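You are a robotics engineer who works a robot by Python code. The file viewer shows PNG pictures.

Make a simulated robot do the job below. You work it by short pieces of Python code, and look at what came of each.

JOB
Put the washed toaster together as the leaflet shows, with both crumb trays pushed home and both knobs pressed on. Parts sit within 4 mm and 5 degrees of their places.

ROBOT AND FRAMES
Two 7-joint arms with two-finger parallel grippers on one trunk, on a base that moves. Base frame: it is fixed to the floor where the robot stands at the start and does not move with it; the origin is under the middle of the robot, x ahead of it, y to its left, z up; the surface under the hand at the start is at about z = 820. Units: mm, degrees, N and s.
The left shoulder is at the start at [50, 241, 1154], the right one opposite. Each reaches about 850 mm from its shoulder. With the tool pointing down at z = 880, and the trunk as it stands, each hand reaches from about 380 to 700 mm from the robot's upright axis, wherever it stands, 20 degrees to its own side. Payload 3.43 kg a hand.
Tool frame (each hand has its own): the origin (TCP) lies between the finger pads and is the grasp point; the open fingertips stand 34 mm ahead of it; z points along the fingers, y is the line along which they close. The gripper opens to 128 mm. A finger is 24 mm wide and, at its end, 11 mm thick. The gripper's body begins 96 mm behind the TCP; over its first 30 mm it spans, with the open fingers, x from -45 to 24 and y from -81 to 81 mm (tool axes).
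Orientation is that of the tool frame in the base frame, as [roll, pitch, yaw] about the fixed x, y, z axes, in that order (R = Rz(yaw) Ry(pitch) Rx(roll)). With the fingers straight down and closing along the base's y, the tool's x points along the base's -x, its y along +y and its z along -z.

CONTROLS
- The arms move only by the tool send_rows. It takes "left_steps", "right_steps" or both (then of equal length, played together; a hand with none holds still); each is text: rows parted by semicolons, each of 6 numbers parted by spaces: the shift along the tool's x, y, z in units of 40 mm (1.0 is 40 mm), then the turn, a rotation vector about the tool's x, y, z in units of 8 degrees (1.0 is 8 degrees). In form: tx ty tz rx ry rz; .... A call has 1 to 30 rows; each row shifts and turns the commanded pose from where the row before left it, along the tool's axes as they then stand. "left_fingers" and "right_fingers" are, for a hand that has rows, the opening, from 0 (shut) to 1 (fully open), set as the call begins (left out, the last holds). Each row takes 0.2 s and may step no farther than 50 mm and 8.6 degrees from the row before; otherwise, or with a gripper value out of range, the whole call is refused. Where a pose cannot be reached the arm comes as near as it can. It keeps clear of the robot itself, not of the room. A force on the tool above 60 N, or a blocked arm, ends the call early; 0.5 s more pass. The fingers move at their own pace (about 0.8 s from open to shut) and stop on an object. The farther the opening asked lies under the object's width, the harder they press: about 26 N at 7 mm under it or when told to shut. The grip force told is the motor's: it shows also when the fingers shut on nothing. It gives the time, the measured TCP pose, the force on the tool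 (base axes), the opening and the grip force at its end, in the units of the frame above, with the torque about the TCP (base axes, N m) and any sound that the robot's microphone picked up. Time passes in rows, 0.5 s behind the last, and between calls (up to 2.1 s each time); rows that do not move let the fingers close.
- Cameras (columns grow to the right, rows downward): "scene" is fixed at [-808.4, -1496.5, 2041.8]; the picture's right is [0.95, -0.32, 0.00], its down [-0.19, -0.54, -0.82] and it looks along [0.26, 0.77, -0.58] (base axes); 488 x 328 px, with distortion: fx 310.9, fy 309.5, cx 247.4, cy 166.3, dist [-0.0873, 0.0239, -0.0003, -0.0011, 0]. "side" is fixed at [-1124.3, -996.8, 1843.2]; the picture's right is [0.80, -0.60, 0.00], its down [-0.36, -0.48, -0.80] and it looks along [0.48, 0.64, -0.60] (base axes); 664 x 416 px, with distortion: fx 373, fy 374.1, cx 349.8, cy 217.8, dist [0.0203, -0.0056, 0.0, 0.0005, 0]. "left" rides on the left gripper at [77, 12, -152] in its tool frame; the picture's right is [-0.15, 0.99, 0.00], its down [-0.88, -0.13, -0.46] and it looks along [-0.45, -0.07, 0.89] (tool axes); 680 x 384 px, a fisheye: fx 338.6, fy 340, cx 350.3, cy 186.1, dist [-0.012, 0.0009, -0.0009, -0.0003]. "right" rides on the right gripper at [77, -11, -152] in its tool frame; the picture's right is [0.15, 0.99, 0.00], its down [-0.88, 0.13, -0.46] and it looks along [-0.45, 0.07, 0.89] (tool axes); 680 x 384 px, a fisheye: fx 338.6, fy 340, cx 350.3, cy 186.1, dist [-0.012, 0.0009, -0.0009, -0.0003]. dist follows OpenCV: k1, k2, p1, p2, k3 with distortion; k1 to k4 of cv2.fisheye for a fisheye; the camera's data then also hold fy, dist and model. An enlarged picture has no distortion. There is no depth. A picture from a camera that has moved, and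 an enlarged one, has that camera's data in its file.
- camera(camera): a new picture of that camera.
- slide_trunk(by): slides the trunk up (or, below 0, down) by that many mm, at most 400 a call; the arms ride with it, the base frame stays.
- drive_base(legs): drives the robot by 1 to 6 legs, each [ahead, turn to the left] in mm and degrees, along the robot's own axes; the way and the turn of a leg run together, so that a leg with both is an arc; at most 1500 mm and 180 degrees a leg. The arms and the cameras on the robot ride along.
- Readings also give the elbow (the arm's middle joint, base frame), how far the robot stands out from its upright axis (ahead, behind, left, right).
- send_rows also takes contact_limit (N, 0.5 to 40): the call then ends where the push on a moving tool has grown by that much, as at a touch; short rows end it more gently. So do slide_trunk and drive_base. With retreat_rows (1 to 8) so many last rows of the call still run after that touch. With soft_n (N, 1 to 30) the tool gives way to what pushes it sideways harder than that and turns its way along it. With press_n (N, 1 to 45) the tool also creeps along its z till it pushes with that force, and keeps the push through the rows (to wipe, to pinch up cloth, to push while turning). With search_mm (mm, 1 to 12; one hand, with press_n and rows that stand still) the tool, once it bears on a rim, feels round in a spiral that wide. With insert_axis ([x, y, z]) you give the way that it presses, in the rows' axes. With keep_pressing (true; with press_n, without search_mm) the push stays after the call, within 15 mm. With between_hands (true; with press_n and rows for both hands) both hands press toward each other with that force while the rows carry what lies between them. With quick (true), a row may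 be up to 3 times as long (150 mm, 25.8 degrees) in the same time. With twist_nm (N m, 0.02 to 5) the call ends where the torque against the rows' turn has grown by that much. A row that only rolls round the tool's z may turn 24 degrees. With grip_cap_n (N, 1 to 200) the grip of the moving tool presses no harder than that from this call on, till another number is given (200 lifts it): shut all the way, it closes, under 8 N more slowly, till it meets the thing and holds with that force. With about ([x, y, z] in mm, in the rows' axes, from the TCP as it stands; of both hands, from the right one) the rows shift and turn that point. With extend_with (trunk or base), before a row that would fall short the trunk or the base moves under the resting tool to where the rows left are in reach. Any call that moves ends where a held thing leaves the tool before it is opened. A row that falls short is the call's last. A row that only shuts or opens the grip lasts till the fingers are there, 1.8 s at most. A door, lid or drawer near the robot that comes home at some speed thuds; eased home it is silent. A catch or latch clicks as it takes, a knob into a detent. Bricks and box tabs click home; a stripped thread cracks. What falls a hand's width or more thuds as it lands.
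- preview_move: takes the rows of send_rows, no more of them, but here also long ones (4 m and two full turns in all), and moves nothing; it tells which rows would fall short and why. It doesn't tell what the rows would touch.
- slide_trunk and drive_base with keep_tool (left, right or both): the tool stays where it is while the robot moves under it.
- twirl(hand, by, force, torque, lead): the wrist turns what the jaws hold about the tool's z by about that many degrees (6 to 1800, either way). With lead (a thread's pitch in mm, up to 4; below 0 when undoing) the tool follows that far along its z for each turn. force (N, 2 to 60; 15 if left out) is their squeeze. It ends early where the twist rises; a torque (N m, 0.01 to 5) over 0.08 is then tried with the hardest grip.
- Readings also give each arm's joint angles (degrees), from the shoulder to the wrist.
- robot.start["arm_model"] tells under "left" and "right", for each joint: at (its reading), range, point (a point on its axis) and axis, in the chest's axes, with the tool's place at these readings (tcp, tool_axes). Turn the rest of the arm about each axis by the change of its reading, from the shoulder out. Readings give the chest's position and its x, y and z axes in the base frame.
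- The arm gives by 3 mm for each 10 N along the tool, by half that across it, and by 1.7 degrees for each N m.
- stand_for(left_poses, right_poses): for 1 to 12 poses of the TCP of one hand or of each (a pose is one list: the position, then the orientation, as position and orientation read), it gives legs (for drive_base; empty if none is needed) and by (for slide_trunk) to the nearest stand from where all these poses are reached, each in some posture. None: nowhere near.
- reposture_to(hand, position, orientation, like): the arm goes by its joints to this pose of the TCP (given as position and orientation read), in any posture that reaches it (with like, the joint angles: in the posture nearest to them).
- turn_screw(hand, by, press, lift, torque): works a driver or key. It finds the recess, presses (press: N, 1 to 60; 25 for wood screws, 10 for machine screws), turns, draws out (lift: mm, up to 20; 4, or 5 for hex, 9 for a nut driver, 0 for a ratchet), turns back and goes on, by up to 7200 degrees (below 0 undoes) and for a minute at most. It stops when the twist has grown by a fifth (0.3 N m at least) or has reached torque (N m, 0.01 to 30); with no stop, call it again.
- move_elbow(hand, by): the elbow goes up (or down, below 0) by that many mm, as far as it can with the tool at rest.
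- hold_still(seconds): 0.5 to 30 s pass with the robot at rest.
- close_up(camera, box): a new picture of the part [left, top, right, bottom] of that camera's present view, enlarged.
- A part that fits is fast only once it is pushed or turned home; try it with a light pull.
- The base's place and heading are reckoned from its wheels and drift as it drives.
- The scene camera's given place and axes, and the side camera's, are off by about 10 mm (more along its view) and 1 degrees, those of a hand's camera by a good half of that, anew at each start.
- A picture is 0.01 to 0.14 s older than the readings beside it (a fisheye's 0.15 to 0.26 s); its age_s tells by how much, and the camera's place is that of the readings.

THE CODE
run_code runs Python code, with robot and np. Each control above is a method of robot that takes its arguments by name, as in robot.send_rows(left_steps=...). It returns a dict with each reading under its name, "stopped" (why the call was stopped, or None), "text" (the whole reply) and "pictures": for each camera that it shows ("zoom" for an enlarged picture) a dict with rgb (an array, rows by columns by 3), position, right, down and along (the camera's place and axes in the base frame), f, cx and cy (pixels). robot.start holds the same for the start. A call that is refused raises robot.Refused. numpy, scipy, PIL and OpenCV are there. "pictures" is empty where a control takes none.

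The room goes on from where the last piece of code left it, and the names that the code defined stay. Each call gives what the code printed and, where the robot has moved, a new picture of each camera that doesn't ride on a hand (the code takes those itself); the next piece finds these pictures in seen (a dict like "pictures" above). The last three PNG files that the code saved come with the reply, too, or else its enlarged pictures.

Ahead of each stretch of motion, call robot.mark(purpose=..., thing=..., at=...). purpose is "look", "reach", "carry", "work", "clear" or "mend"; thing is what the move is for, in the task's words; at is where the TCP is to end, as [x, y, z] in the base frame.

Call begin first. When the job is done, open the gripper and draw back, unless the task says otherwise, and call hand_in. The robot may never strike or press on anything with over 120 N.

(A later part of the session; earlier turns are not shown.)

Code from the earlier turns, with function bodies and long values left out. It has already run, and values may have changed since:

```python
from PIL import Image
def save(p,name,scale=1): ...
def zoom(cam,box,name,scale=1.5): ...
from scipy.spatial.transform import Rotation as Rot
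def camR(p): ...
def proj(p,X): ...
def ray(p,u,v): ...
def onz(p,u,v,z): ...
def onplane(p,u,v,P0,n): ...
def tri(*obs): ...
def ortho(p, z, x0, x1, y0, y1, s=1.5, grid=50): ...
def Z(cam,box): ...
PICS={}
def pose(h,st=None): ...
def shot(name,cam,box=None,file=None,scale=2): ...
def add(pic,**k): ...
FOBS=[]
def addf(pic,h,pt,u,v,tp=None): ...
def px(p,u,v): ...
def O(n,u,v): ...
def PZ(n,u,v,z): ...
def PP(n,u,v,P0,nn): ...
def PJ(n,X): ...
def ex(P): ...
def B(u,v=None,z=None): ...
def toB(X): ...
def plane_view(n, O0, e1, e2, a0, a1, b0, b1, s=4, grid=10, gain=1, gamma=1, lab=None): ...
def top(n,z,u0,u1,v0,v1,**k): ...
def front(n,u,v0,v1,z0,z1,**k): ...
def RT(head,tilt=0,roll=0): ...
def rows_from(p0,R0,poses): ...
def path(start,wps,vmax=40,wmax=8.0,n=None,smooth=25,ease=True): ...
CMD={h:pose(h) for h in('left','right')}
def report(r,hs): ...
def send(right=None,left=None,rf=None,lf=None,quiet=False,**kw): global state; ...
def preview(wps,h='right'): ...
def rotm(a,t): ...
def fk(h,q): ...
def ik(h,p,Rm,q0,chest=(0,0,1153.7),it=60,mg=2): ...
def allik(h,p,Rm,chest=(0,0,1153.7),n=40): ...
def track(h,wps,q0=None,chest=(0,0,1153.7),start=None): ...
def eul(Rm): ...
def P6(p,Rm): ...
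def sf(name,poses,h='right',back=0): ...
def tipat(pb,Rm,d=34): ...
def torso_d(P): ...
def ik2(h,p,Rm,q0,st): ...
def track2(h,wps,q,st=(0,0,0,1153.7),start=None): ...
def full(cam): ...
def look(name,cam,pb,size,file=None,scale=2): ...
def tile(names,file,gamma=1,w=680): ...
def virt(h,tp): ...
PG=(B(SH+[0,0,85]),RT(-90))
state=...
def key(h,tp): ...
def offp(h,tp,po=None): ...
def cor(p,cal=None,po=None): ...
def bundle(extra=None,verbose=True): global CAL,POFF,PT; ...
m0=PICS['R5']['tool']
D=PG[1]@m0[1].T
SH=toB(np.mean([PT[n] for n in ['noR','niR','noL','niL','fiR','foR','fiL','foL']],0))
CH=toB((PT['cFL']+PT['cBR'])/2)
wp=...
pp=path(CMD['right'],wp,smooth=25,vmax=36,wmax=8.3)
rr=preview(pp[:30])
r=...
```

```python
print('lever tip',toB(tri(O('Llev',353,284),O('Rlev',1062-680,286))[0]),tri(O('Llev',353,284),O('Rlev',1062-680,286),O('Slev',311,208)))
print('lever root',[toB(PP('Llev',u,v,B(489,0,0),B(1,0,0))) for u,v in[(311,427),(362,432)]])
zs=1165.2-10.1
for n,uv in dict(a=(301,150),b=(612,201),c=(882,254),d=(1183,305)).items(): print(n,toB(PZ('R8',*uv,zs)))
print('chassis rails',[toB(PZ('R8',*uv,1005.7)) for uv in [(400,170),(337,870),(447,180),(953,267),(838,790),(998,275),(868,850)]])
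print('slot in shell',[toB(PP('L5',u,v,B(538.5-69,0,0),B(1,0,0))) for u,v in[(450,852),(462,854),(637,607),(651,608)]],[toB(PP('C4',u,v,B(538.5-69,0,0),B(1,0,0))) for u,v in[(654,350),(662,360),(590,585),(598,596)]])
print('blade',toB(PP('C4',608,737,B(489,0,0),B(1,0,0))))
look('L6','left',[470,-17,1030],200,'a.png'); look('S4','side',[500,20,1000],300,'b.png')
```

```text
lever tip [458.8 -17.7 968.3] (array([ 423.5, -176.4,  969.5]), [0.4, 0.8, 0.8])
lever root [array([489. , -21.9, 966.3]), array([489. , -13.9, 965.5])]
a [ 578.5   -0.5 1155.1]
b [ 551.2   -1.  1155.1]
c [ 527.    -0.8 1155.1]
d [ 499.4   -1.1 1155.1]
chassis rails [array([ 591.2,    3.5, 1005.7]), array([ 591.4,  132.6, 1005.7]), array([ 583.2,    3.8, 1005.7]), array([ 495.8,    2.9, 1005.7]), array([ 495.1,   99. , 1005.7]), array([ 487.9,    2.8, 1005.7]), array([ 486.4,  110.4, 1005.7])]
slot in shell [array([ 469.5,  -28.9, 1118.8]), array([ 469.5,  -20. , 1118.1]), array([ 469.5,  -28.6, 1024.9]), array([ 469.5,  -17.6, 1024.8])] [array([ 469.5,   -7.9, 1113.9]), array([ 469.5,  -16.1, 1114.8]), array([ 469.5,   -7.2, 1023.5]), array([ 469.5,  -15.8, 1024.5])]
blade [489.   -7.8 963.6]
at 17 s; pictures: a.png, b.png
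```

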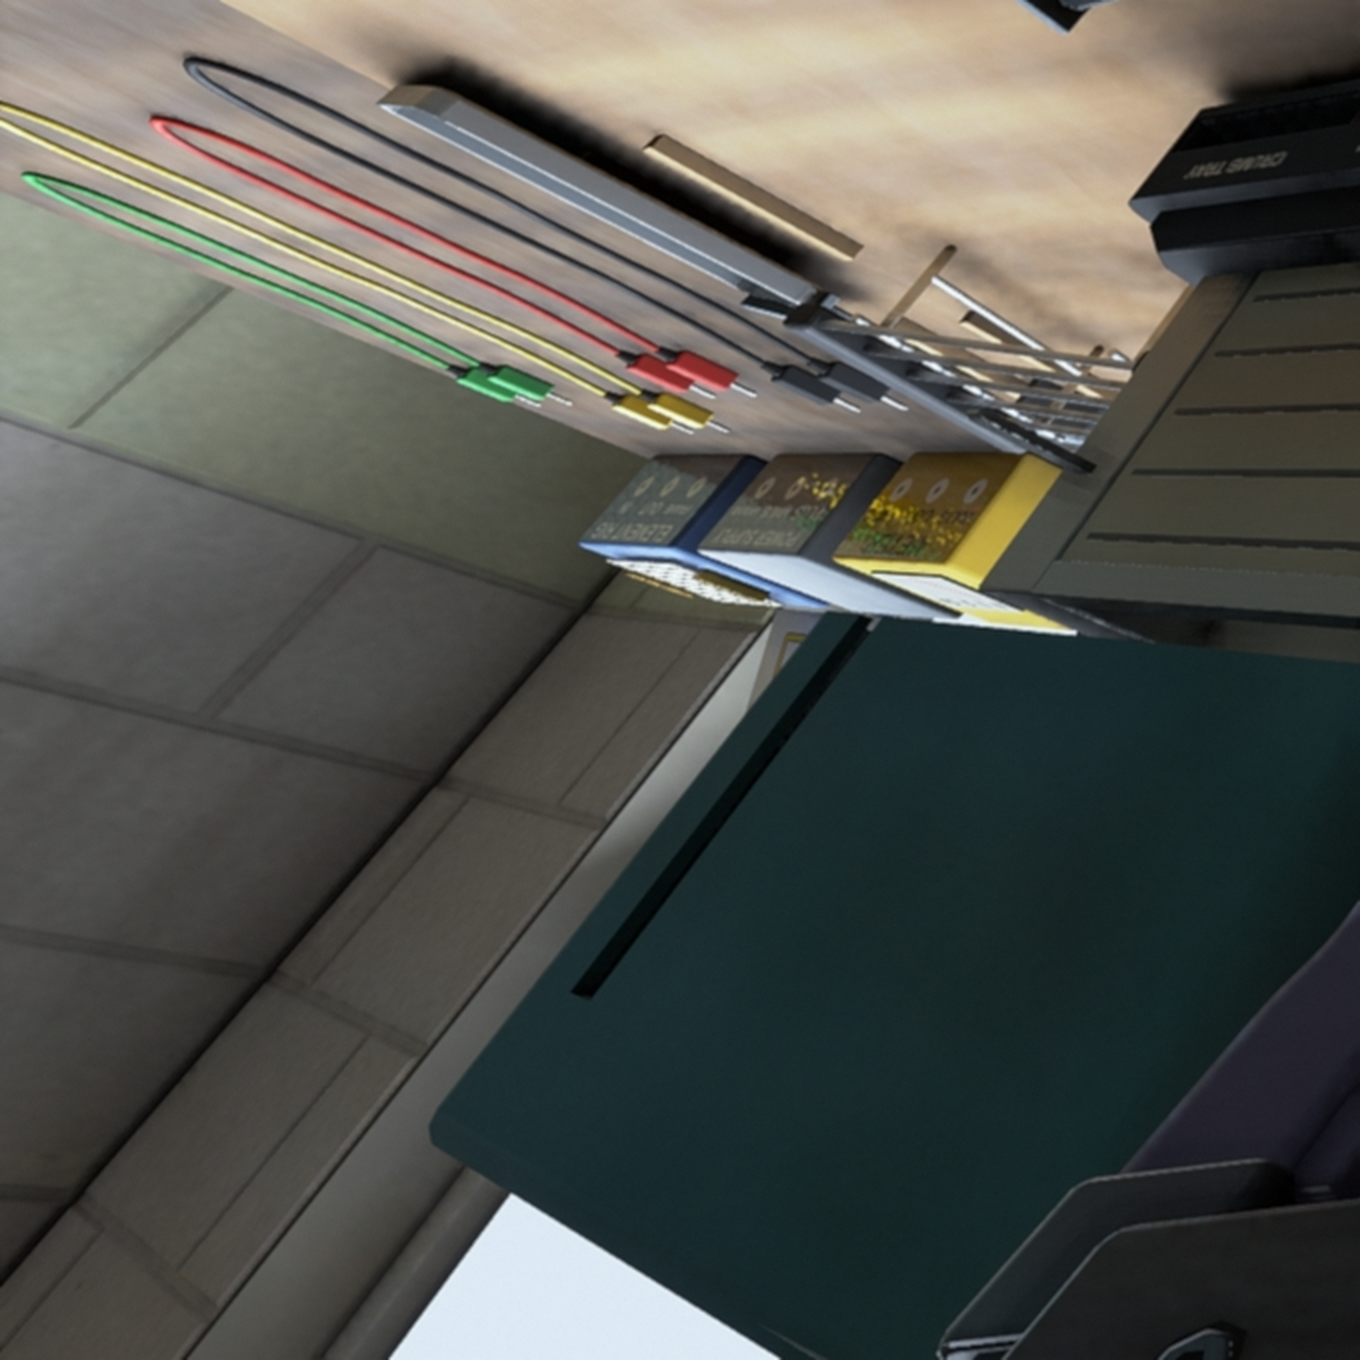

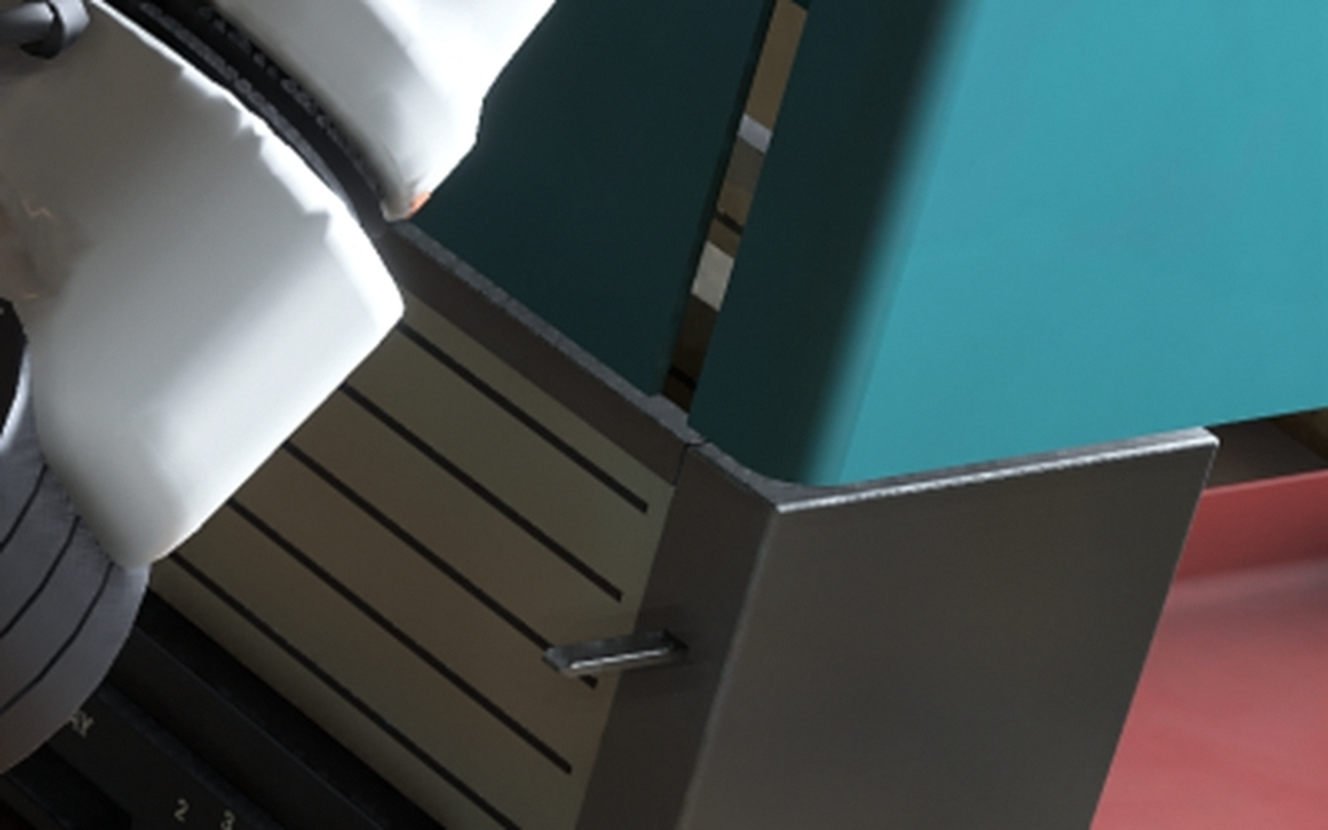

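```python
for n,uv in dict(a=(301,150),b=(612,201),c=(882,254),d=(1183,305)).items(): print(n,toB(PZ('R7',*uv,968.2)))
print([toB(PT[n]) for n in ['noL','niL','fiL','foL']])
for u in (470,471,472,473):
    print(u,'side',[toB(PP('S4',a,b,B(u,0,0),B(1,0,0)))[1:] for a,b in[(648,397),(688,423)]],'left',[toB(PP('L6',a,b,B(u,0,0),B(1,0,0)))[1:] for a,b in[(570,992),(591,997),(864,617),(882,618)]])
print('side chassis corner',toB(PP('S4',779,511,B(489,0,0),B(1,0,0))),toB(PT['cFR']),PJ('S4',PT['cFR']),PJ('S4',PT['cBR']))
print('left chassis corner',PJ('L6',PT['cFR']))
print(toB(cor('R8')['position']),toB(cor('R7')['position']))
```

```text
a [ 373.6 -151.7  968.2]
b [ 400.6 -151.5  968.2]
c [ 424.8 -152.1  968.2]
d [ 452.2 -152.   968.2]
[array([ 372.9, -152.2,  968.1]), array([ 400.2, -152.3,  968.1]), array([ 424.6, -152.3,  968.2]), array([ 452. , -152.4,  968.2])]
470 side [array([  -9.6, 1022.1]), array([ -22.3, 1022.7])] left [array([ -32.1, 1118.8]), array([ -21.4, 1118.2]), array([ -28.2, 1024.5]), array([ -19. , 1024.3])]
471 side [array([  -8.5, 1021.4]), array([ -21.2, 1022. ])] left [array([ -35., 1119.]), array([ -24.2, 1118.4]), array([ -31. , 1024.2]), array([ -21.9, 1024. ])]
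472 side [array([  -7.4, 1020.7]), array([ -20.1, 1021.3])] left [array([ -37.9, 1119.2]), array([ -27.1, 1118.6]), array([ -33.9, 1023.8]), array([ -24.7, 1023.6])]
473 side [array([  -6.3, 1020.1]), array([ -19. , 1020.6])] left [array([ -40.8, 1119.4]), array([ -29.9, 1118.9]), array([ -36.8, 1023.5]), array([ -27.5, 1023.3])]
side chassis corner [ 489.   -32.3 1005.6] [ 488.8  -31.8 1005.9] [777.6 508.1] [1216.   442.6]
left chassis corner [984.1 585.7]
[ 546.9   -4.6 1315.2] [ 405.2 -148.4 1127.5]
at 17 s; pictures: none, as the robot has not moved
```

```python
r=robot.camera(camera='right'); print(r.keys()); print(r['text'])
for n in PICS:
    p=PICS[n]
    if 'tool' in p and n!='_f': t,Rm=p['tool']; print(n,(p['position']-t)@Rm,np.round(camR(p)@Rm,3)[2].tolist())
p=r['pictures']['right']; t,Rm=pose('right'); print((p['position']-t)@Rm)
```

```text
dict_keys(['stopped', 'text', 'taken', 'pictures'])
taken
L1 [  75.4   12.1 -151.2] [-0.449, -0.067, 0.891]
R1 [  77.2  -12.9 -153. ] [-0.451, 0.068, 0.89]
R2 [  77.2  -12.9 -153. ] [-0.451, 0.068, 0.89]
L2 [  75.4   12.1 -151.2] [-0.449, -0.067, 0.891]
R3 [  77.2  -12.9 -153. ] [-0.451, 0.068, 0.89]
R4 [  77.2  -12.9 -153. ] [-0.451, 0.068, 0.89]
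L3 [  75.4   12.1 -151.2] [-0.449, -0.067, 0.891]
Llev [  75.4   12.1 -151.2] [-0.449, -0.067, 0.891]
Rlev [  77.2  -12.9 -153. ] [-0.451, 0.068, 0.89]
Lsh [  75.4   12.1 -151.2] [-0.449, -0.067, 0.891]
Rsh [  77.2  -12.9 -153. ] [-0.451, 0.068, 0.89]
Lf1 [  76.3   11.5 -152.7] [-0.451, -0.067, 0.89]
Rf1 [  77.3  -10.4 -152.8] [-0.452, 0.064, 0.89]
R5 [  77.3  -10.4 -152.8] [-0.452, 0.064, 0.89]
L4 [  76.3   11.5 -152.7] [-0.451, -0.067, 0.89]
R6 [  76.   -12.1 -151.4] [-0.452, 0.068, 0.89]
R7 [  77.   -11.6 -151.9] [-0.452, 0.066, 0.889]
R8 [  78.3  -11.7 -153.2] [-0.448, 0.068, 0.891]
L5 [  76.7   11.5 -154.3] [-0.451, -0.067, 0.89]
L6 [  76.7   11.5 -154.3] [-0.451, -0.067, 0.89]
[  78.3  -11.7 -153.2]
at 17 s; pictures: none, as the robot has not moved
```

```python
MOUNT={'right':np.array([77.1,-11.5,-152.4]),'left':np.array([76.6,11.8,-152.4])}
Rsh=Rot.from_rotvec(B([np.radians(-.3),0,0])).as_matrix()@RT(-270)
r=send(right=path(CMD['right'],[(B(540.0,73.6,1115),Rsh)],n=5))
look('L6','left',[465,-17,975],90); look('S4','side',[468,-17,975],110); look('C4','scene',[468,-17,975],130); shot('R8','right',[255,10,455,260],'b.png')
tile(['L6','S4','C4'],'a.png',.55,w=600)
```

```text
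t 18.9 stopped: None
right B [ 538.1   72.2 1115.9] err [-1.9 -1.4  0.9] [-0.2 -0.2  0.2] F [ 0.4  0.  -4.5] T [0.01, 0.01, 0.03] gap 23.8 25.8 q [133.1, 11.8, -129.9, 66.1, -41.0, 86.9, 147.4]
right joints allow a turn about the tool's z of [30.0, -330.0]
chest [-1.0, -1.2, 1154.2]
at 19 s; pictures: scene, side, b.png, a.png
```

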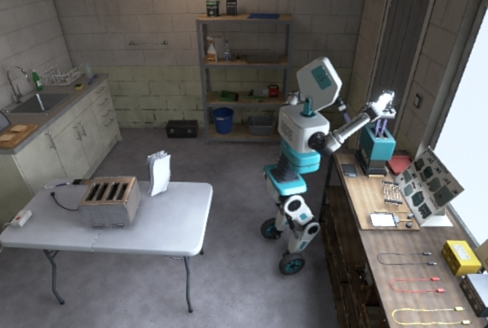

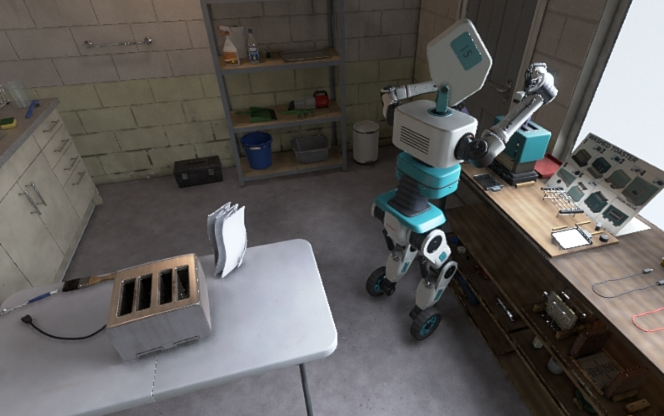

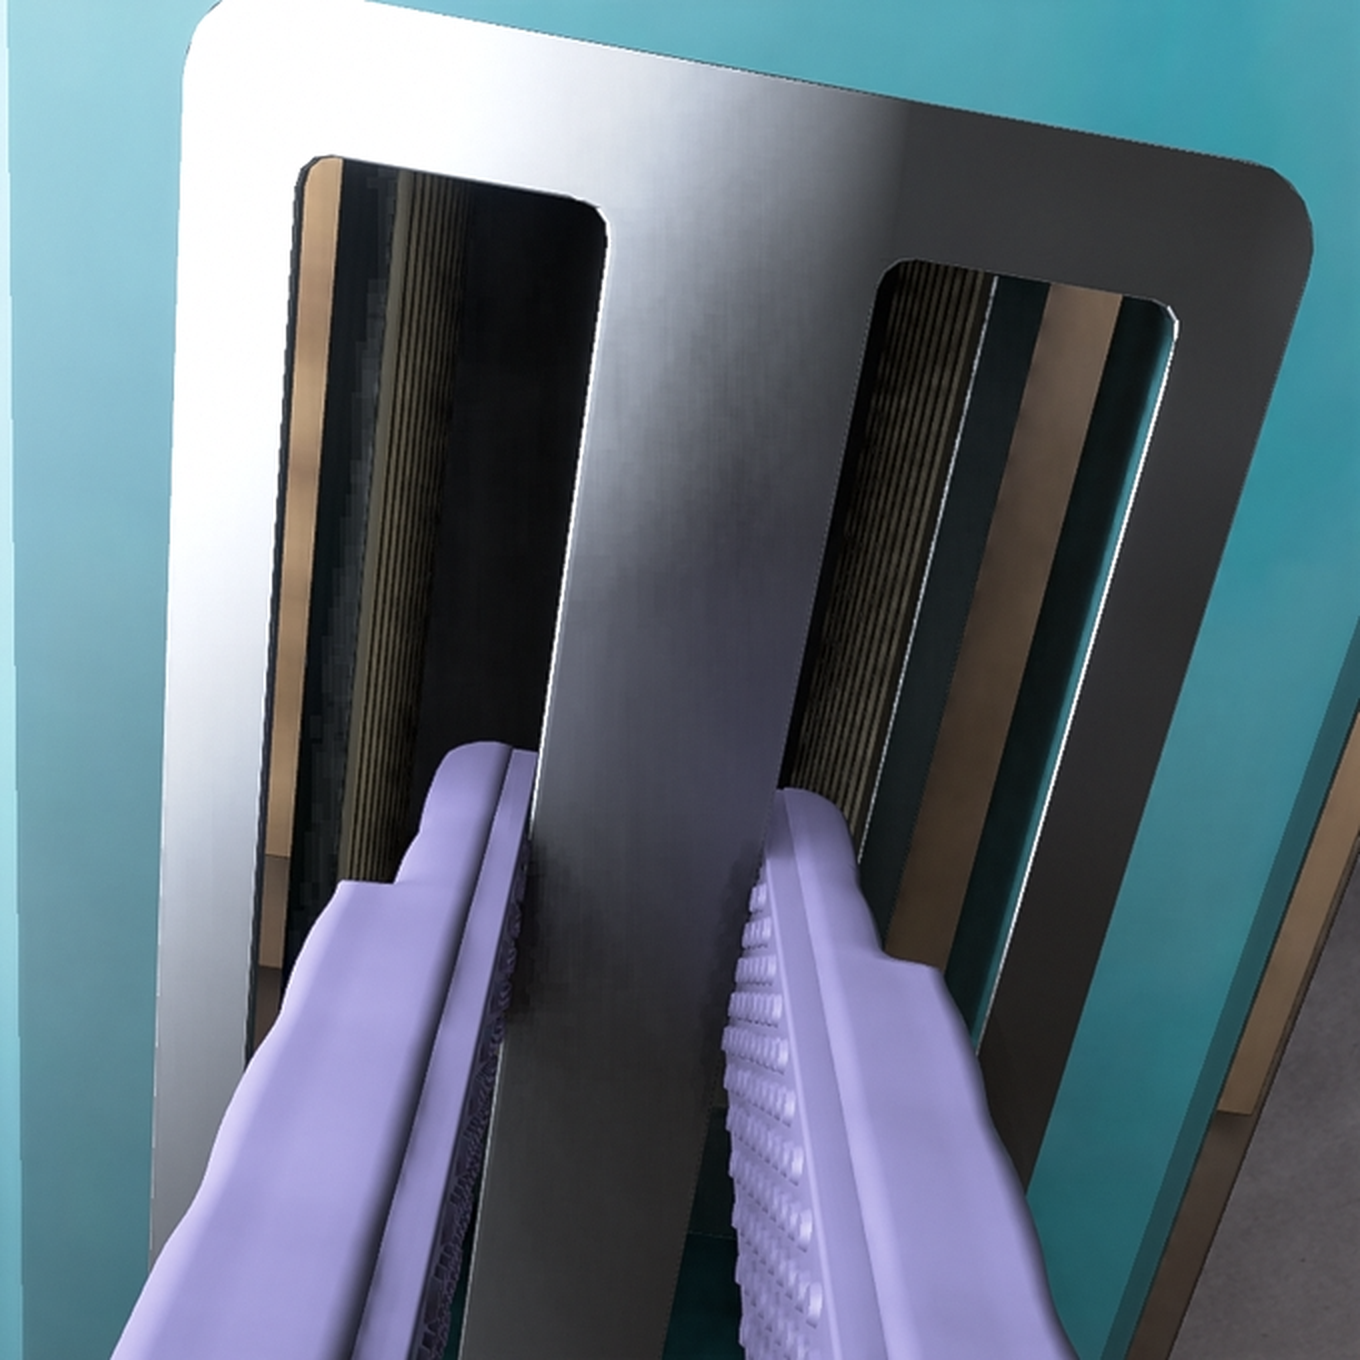

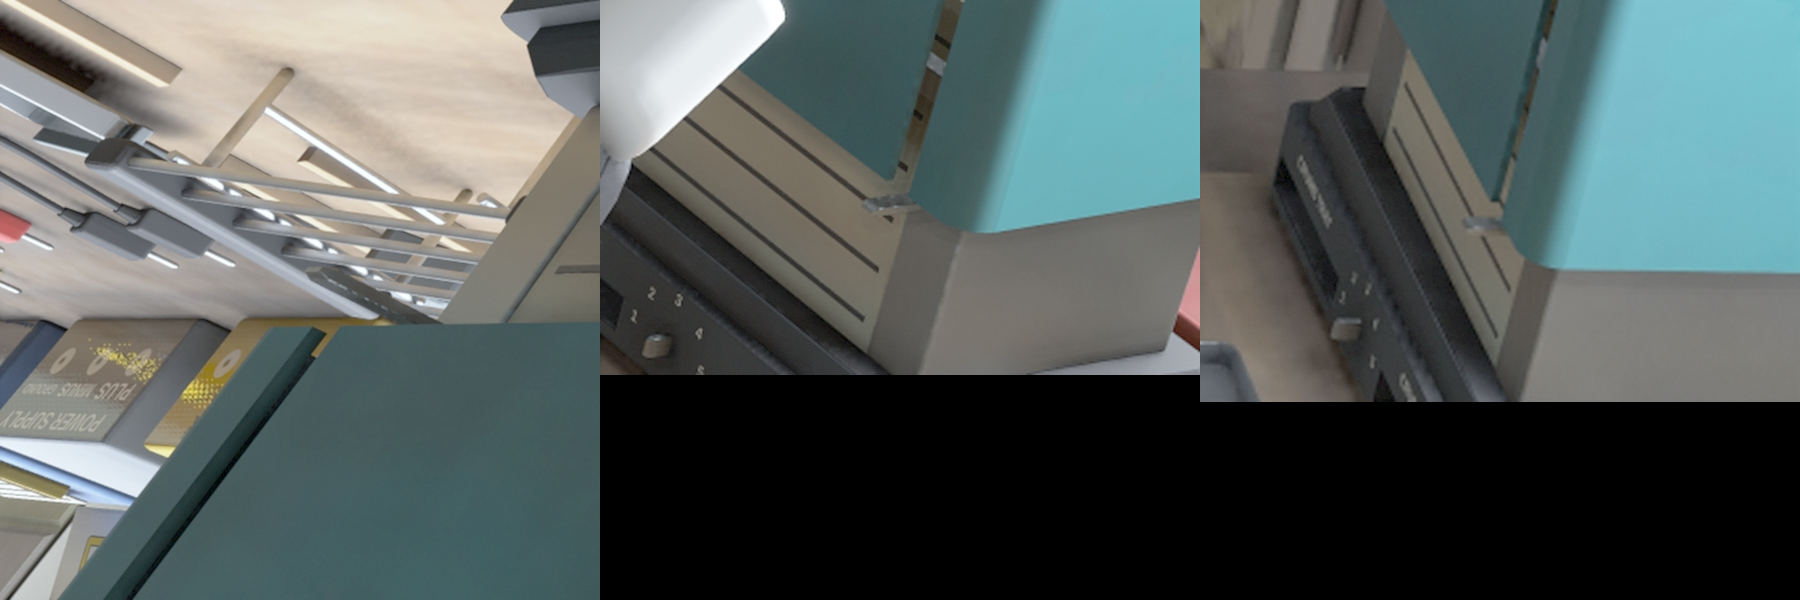

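```python
def T(*o):
    X,e=tri(*[O(*a) for a in o]); return toB(X),e
print('slot R',T(('L6',313,326),('S4',909-600,197),('C4',1504-1200,225)))
print('slot L',T(('L6',341,326),('S4',887-600,182),('C4',1491-1200,202)))
print('tip',T(('L6',308,270),('S4',868-600,207),('C4',1467-1200,225)))
def tcp_cam(n):
    p=PICS[n]; return toB(p['position']-p['tool'][1]@MOUNT[p['cam']])
print(tcp_cam('R8'))
print('chassis rails',[toB(PZ('R8',*uv,1005.7)) for uv in [(343,160),(291,900),(994,278),(862,860),(1046,284),(890,940)]])
zs=tcp_cam('R8')[2]-10.1
for n,uv in dict(a=(301,150),b=(612,201),c=(882,254),d=(1183,305)).items(): print(n,toB(PZ('R8',*uv,zs)))
```

```text
slot R (array([467.1, -27.8, 977. ]), [1.4, 1.5, 1.3])
slot L (array([466.6, -15.1, 977.2]), [1.5, 1.3, 0.3])
tip (array([458.1, -19.1, 969.9]), [0.2, 0.7, 0.8])
[ 538.8   70.5 1114.9]
chassis rails [array([ 592.3,    1.9, 1005.7]), array([ 591.7,  116.4, 1005.7]), array([ 498.2,    1.8, 1005.7]), array([ 497.3,   93. , 1005.7]), array([ 490.6,    1.3, 1005.7]), array([ 489.4,  106.7, 1005.7])]
a [ 578.4   -0.2 1104.8]
b [ 551.2   -0.7 1104.8]
c [ 526.9   -0.4 1104.8]
d [ 499.4   -0.7 1104.8]
at 19 s; pictures: none, as the robot has not moved
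```

```python
pp=[(B(541.8,76.2,1113),Rsh)]+[(B(541.8,76.2,z),Rsh) for z in np.arange(1108,1017,-5)]
r=send(right=pp,contact_limit=8)
print(r['text'])
look('L6','left',[480,72,930],300,'a.png'); look('S4','side',[500,20,920],280,'b.png'); shot('R8','right',[255,10,455,260],'c.png')
```

```text
t 23.5 stopped: stopped in row 20 (right hand): the force on the tool changed by as much as was asked; the commanded pose now lies on the row's line, as far along as the tool got
right B [ 540.7   74.6 1025.5] err [0. 0. 0.] [0. 0. 0.] F [-0.1 -2.5 -1.9] T [0.0, 0.02, 0.01] gap 23.8 26.0 q [127.1, 13.2, -132.6, 74.5, -45.2, 74.8, 151.4]
right joints allow a turn about the tool's z of [30.0, -330.0]
stopped in row 20 (right hand) the force on the tool changed by as much as was asked; the commanded pose now lies on the row's line, as far along as the tool got
chest [-1.3, -1.3, 1154.1]
t: 23.5
left_position: [548.1, 207.8, 1008.3]
left_orientation: [-158.6, 32.1, 157.7]
left_contact_force: [-0.2, -0.2, 0.3]
left_wrist_torque: [0.0, 0.0, 0.02]
left_finger_gap: 127.9
left_finger_force: 0.1
left_joint angles: [82.0, 58.6, -72.0, 97.0, -78.7, 66.2, -172.7]
left_elbow: [229.6, 498.1, 1136.7]
right_position: [532.8, -118.6, 1025.5]
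right_orientation: [-179.9, -0.3, -110.5]
right_contact_force: [-1.0, -2.3, -1.9]
right_wrist_torque: [0.01, 0.02, 0.01]
right_finger_gap: 23.8
right_finger_force: 26.0
right_joint angles: [127.1, 13.2, -132.6, 74.5, -45.2, 74.8, 151.4]
right_elbow: [302.2, -300.8, 1327.9]
right joints allow a turn about the tool's z of: [30.0, -330.0]
trunk travel left (down, up): [-326.0, 75.0]
robot x, y, heading: [-0.5, 3.7, 0.4]
stands out: [607.0, 280.0, 563.0, 371.0]
chest position: [-1.3, -1.3, 1154.1]
chest axes: [[1.0, 0.0001, 0.0], [-0.0001, 1.0, 0.0003], [0.0, -0.0003, 1.0]]
stopped in row 20 (right hand): the force on the tool changed by as much as was asked; the commanded pose now lies on the row's line, as far along as the tool got
at 24 s; pictures: scene, side, a.png, b.png, c.png
```

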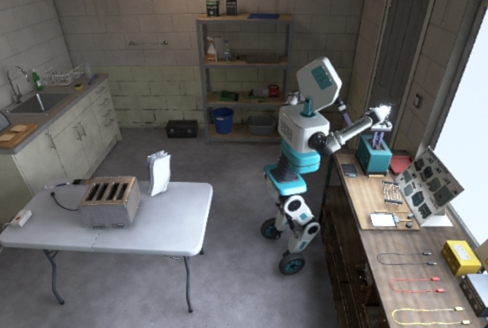

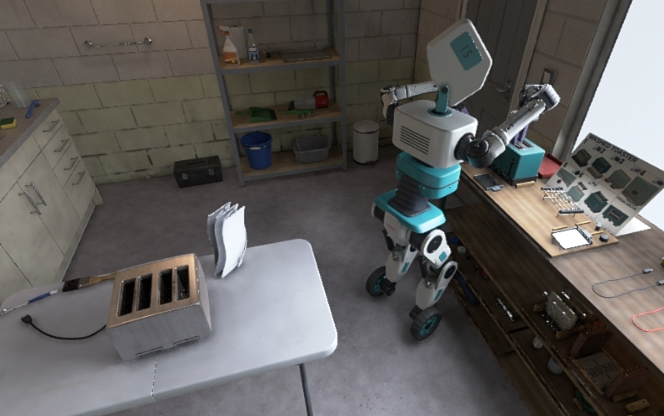

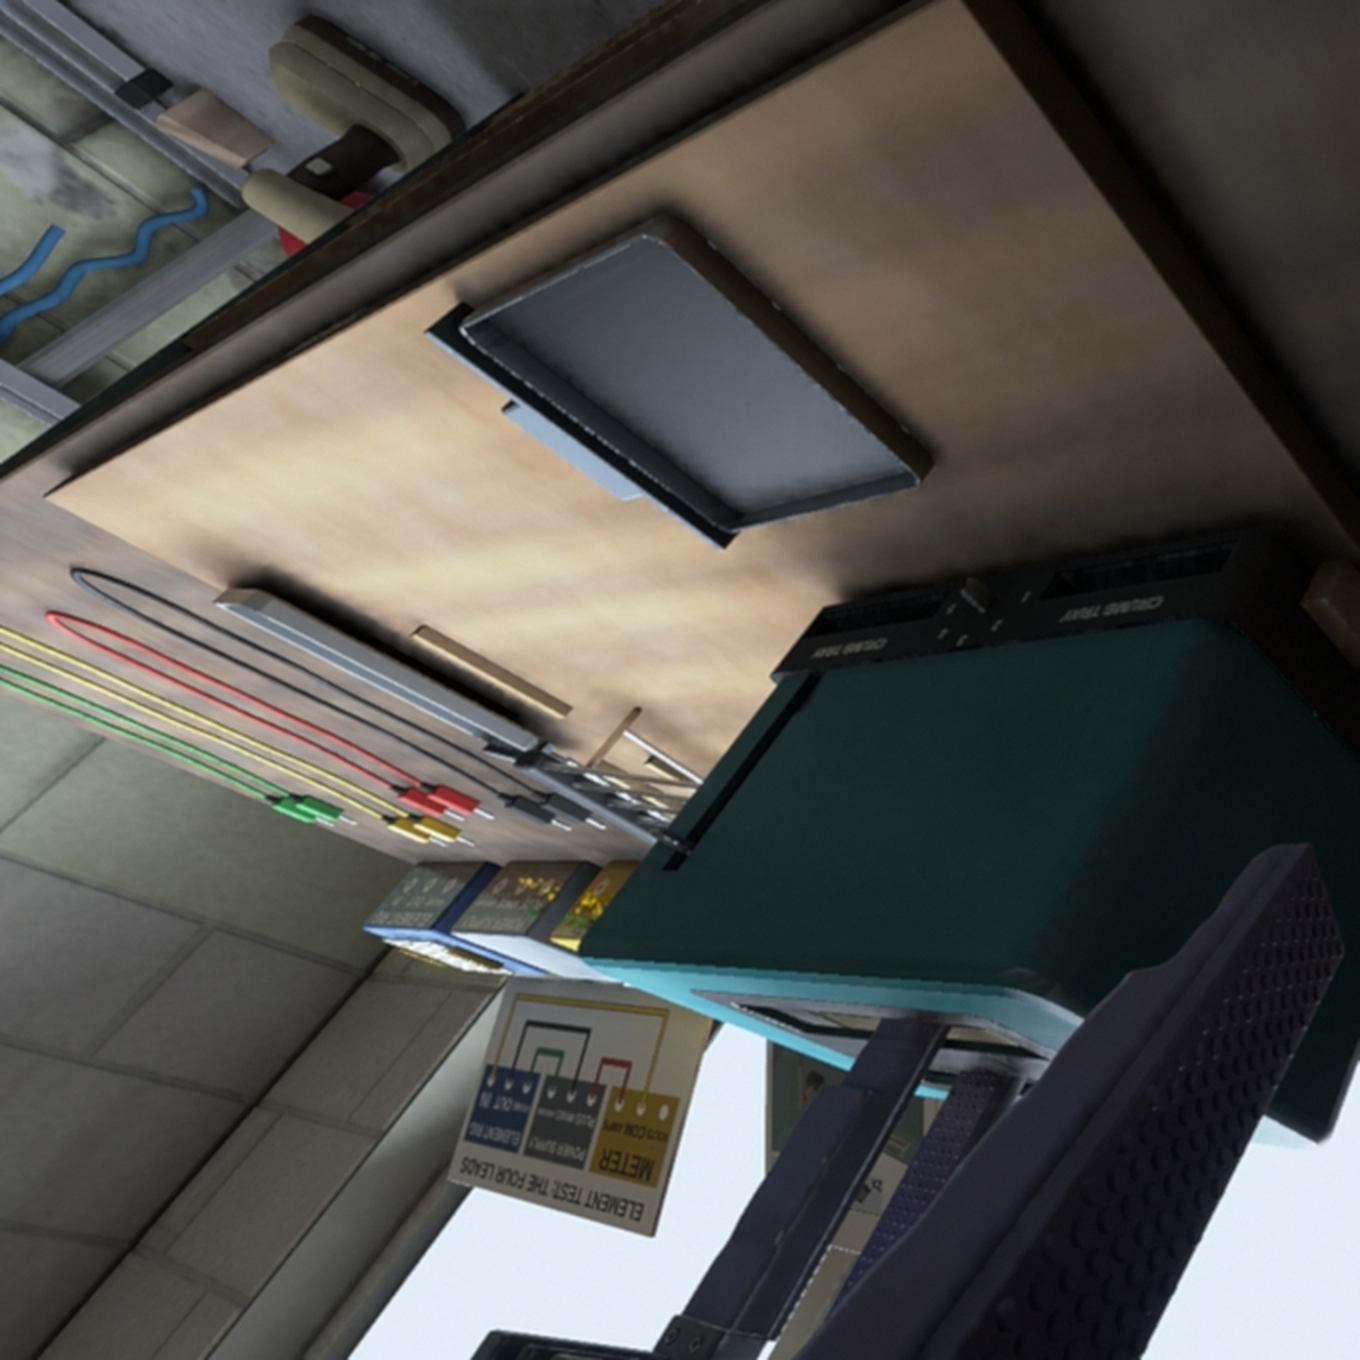

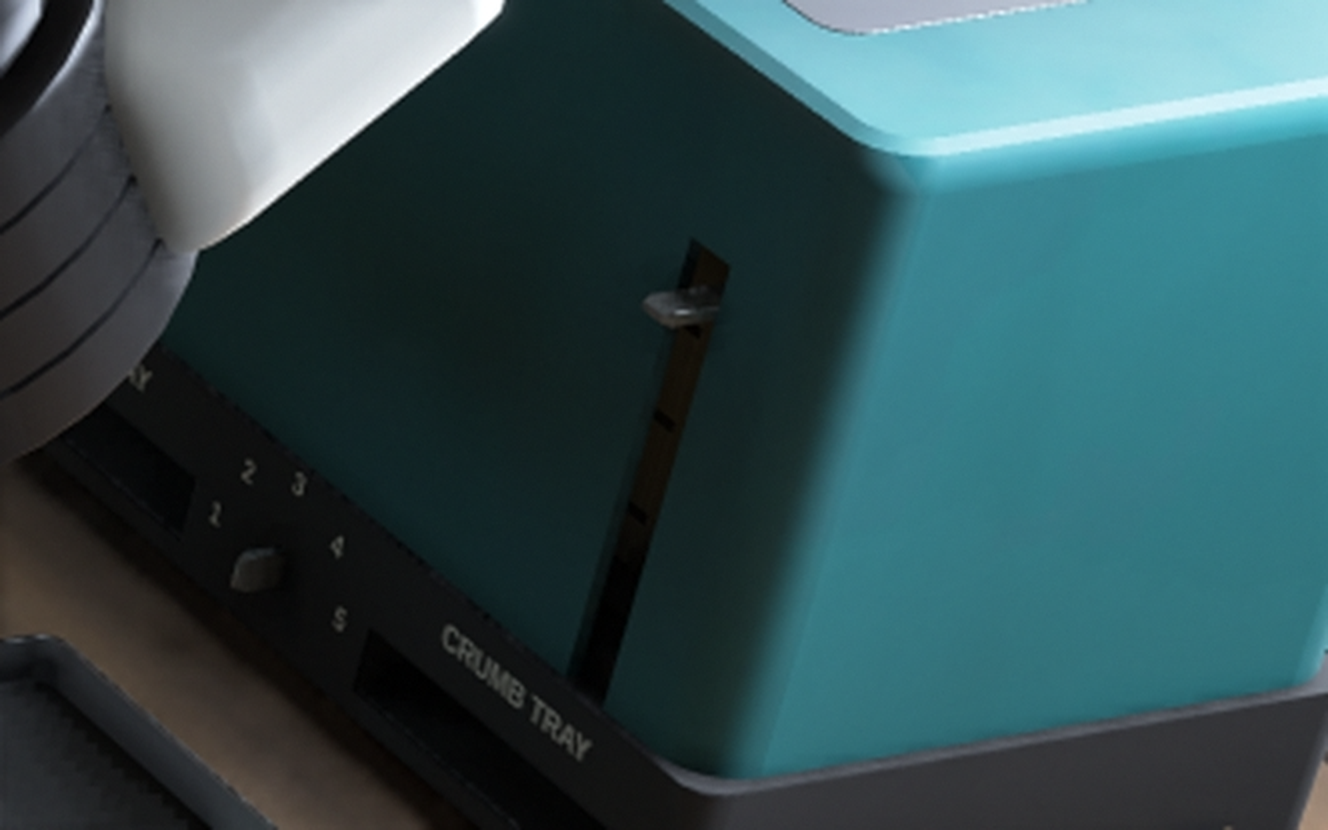

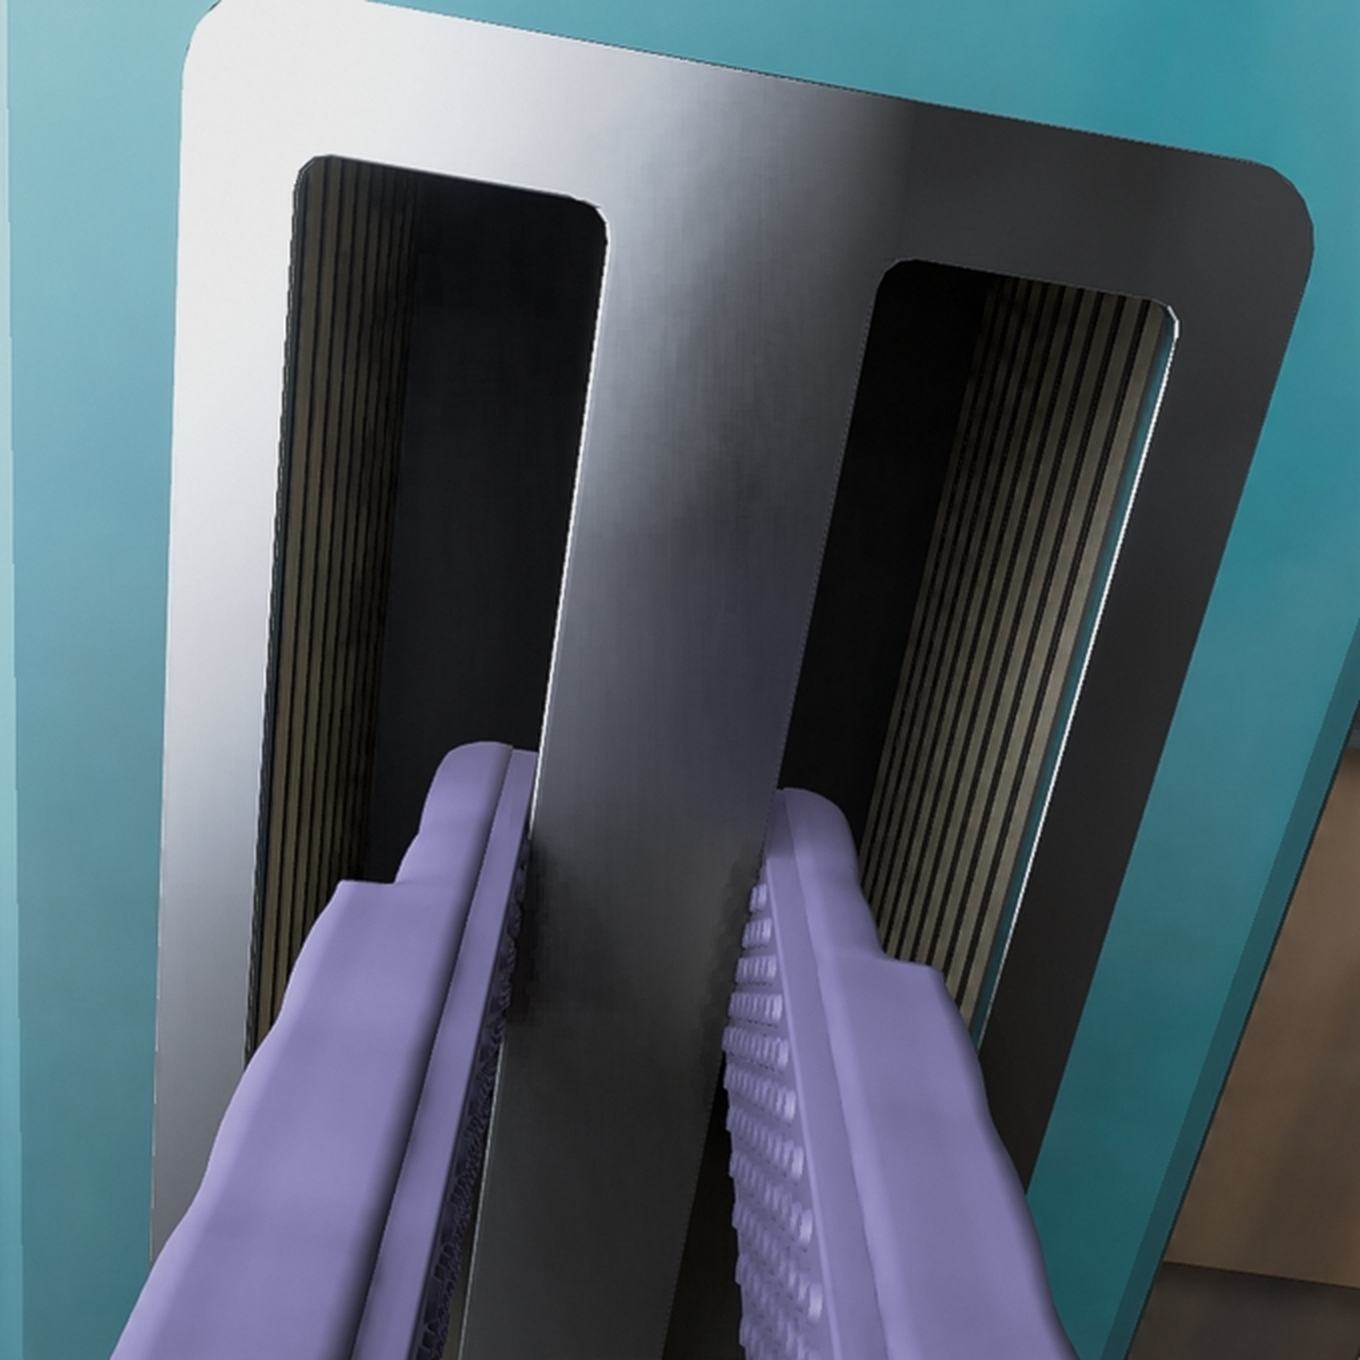

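```python
look('S5','side',[480,-445,850],190,'a.png'); look('C5','scene',[480,-445,850],190,'b.png',3)
a=top('L2',850.5,325,445,-80,95,s=6,grid=10); b=top('R2',852,390,570,-510,-370,s=5,grid=10)
im=Image.new('RGB',(a.width+b.width,max(a.height,b.height))); im.paste(a,(0,0)); im.paste(b,(a.width,0)); im.save('c.png')
```

```text
at 24 s; pictures: a.png, b.png, c.png
```

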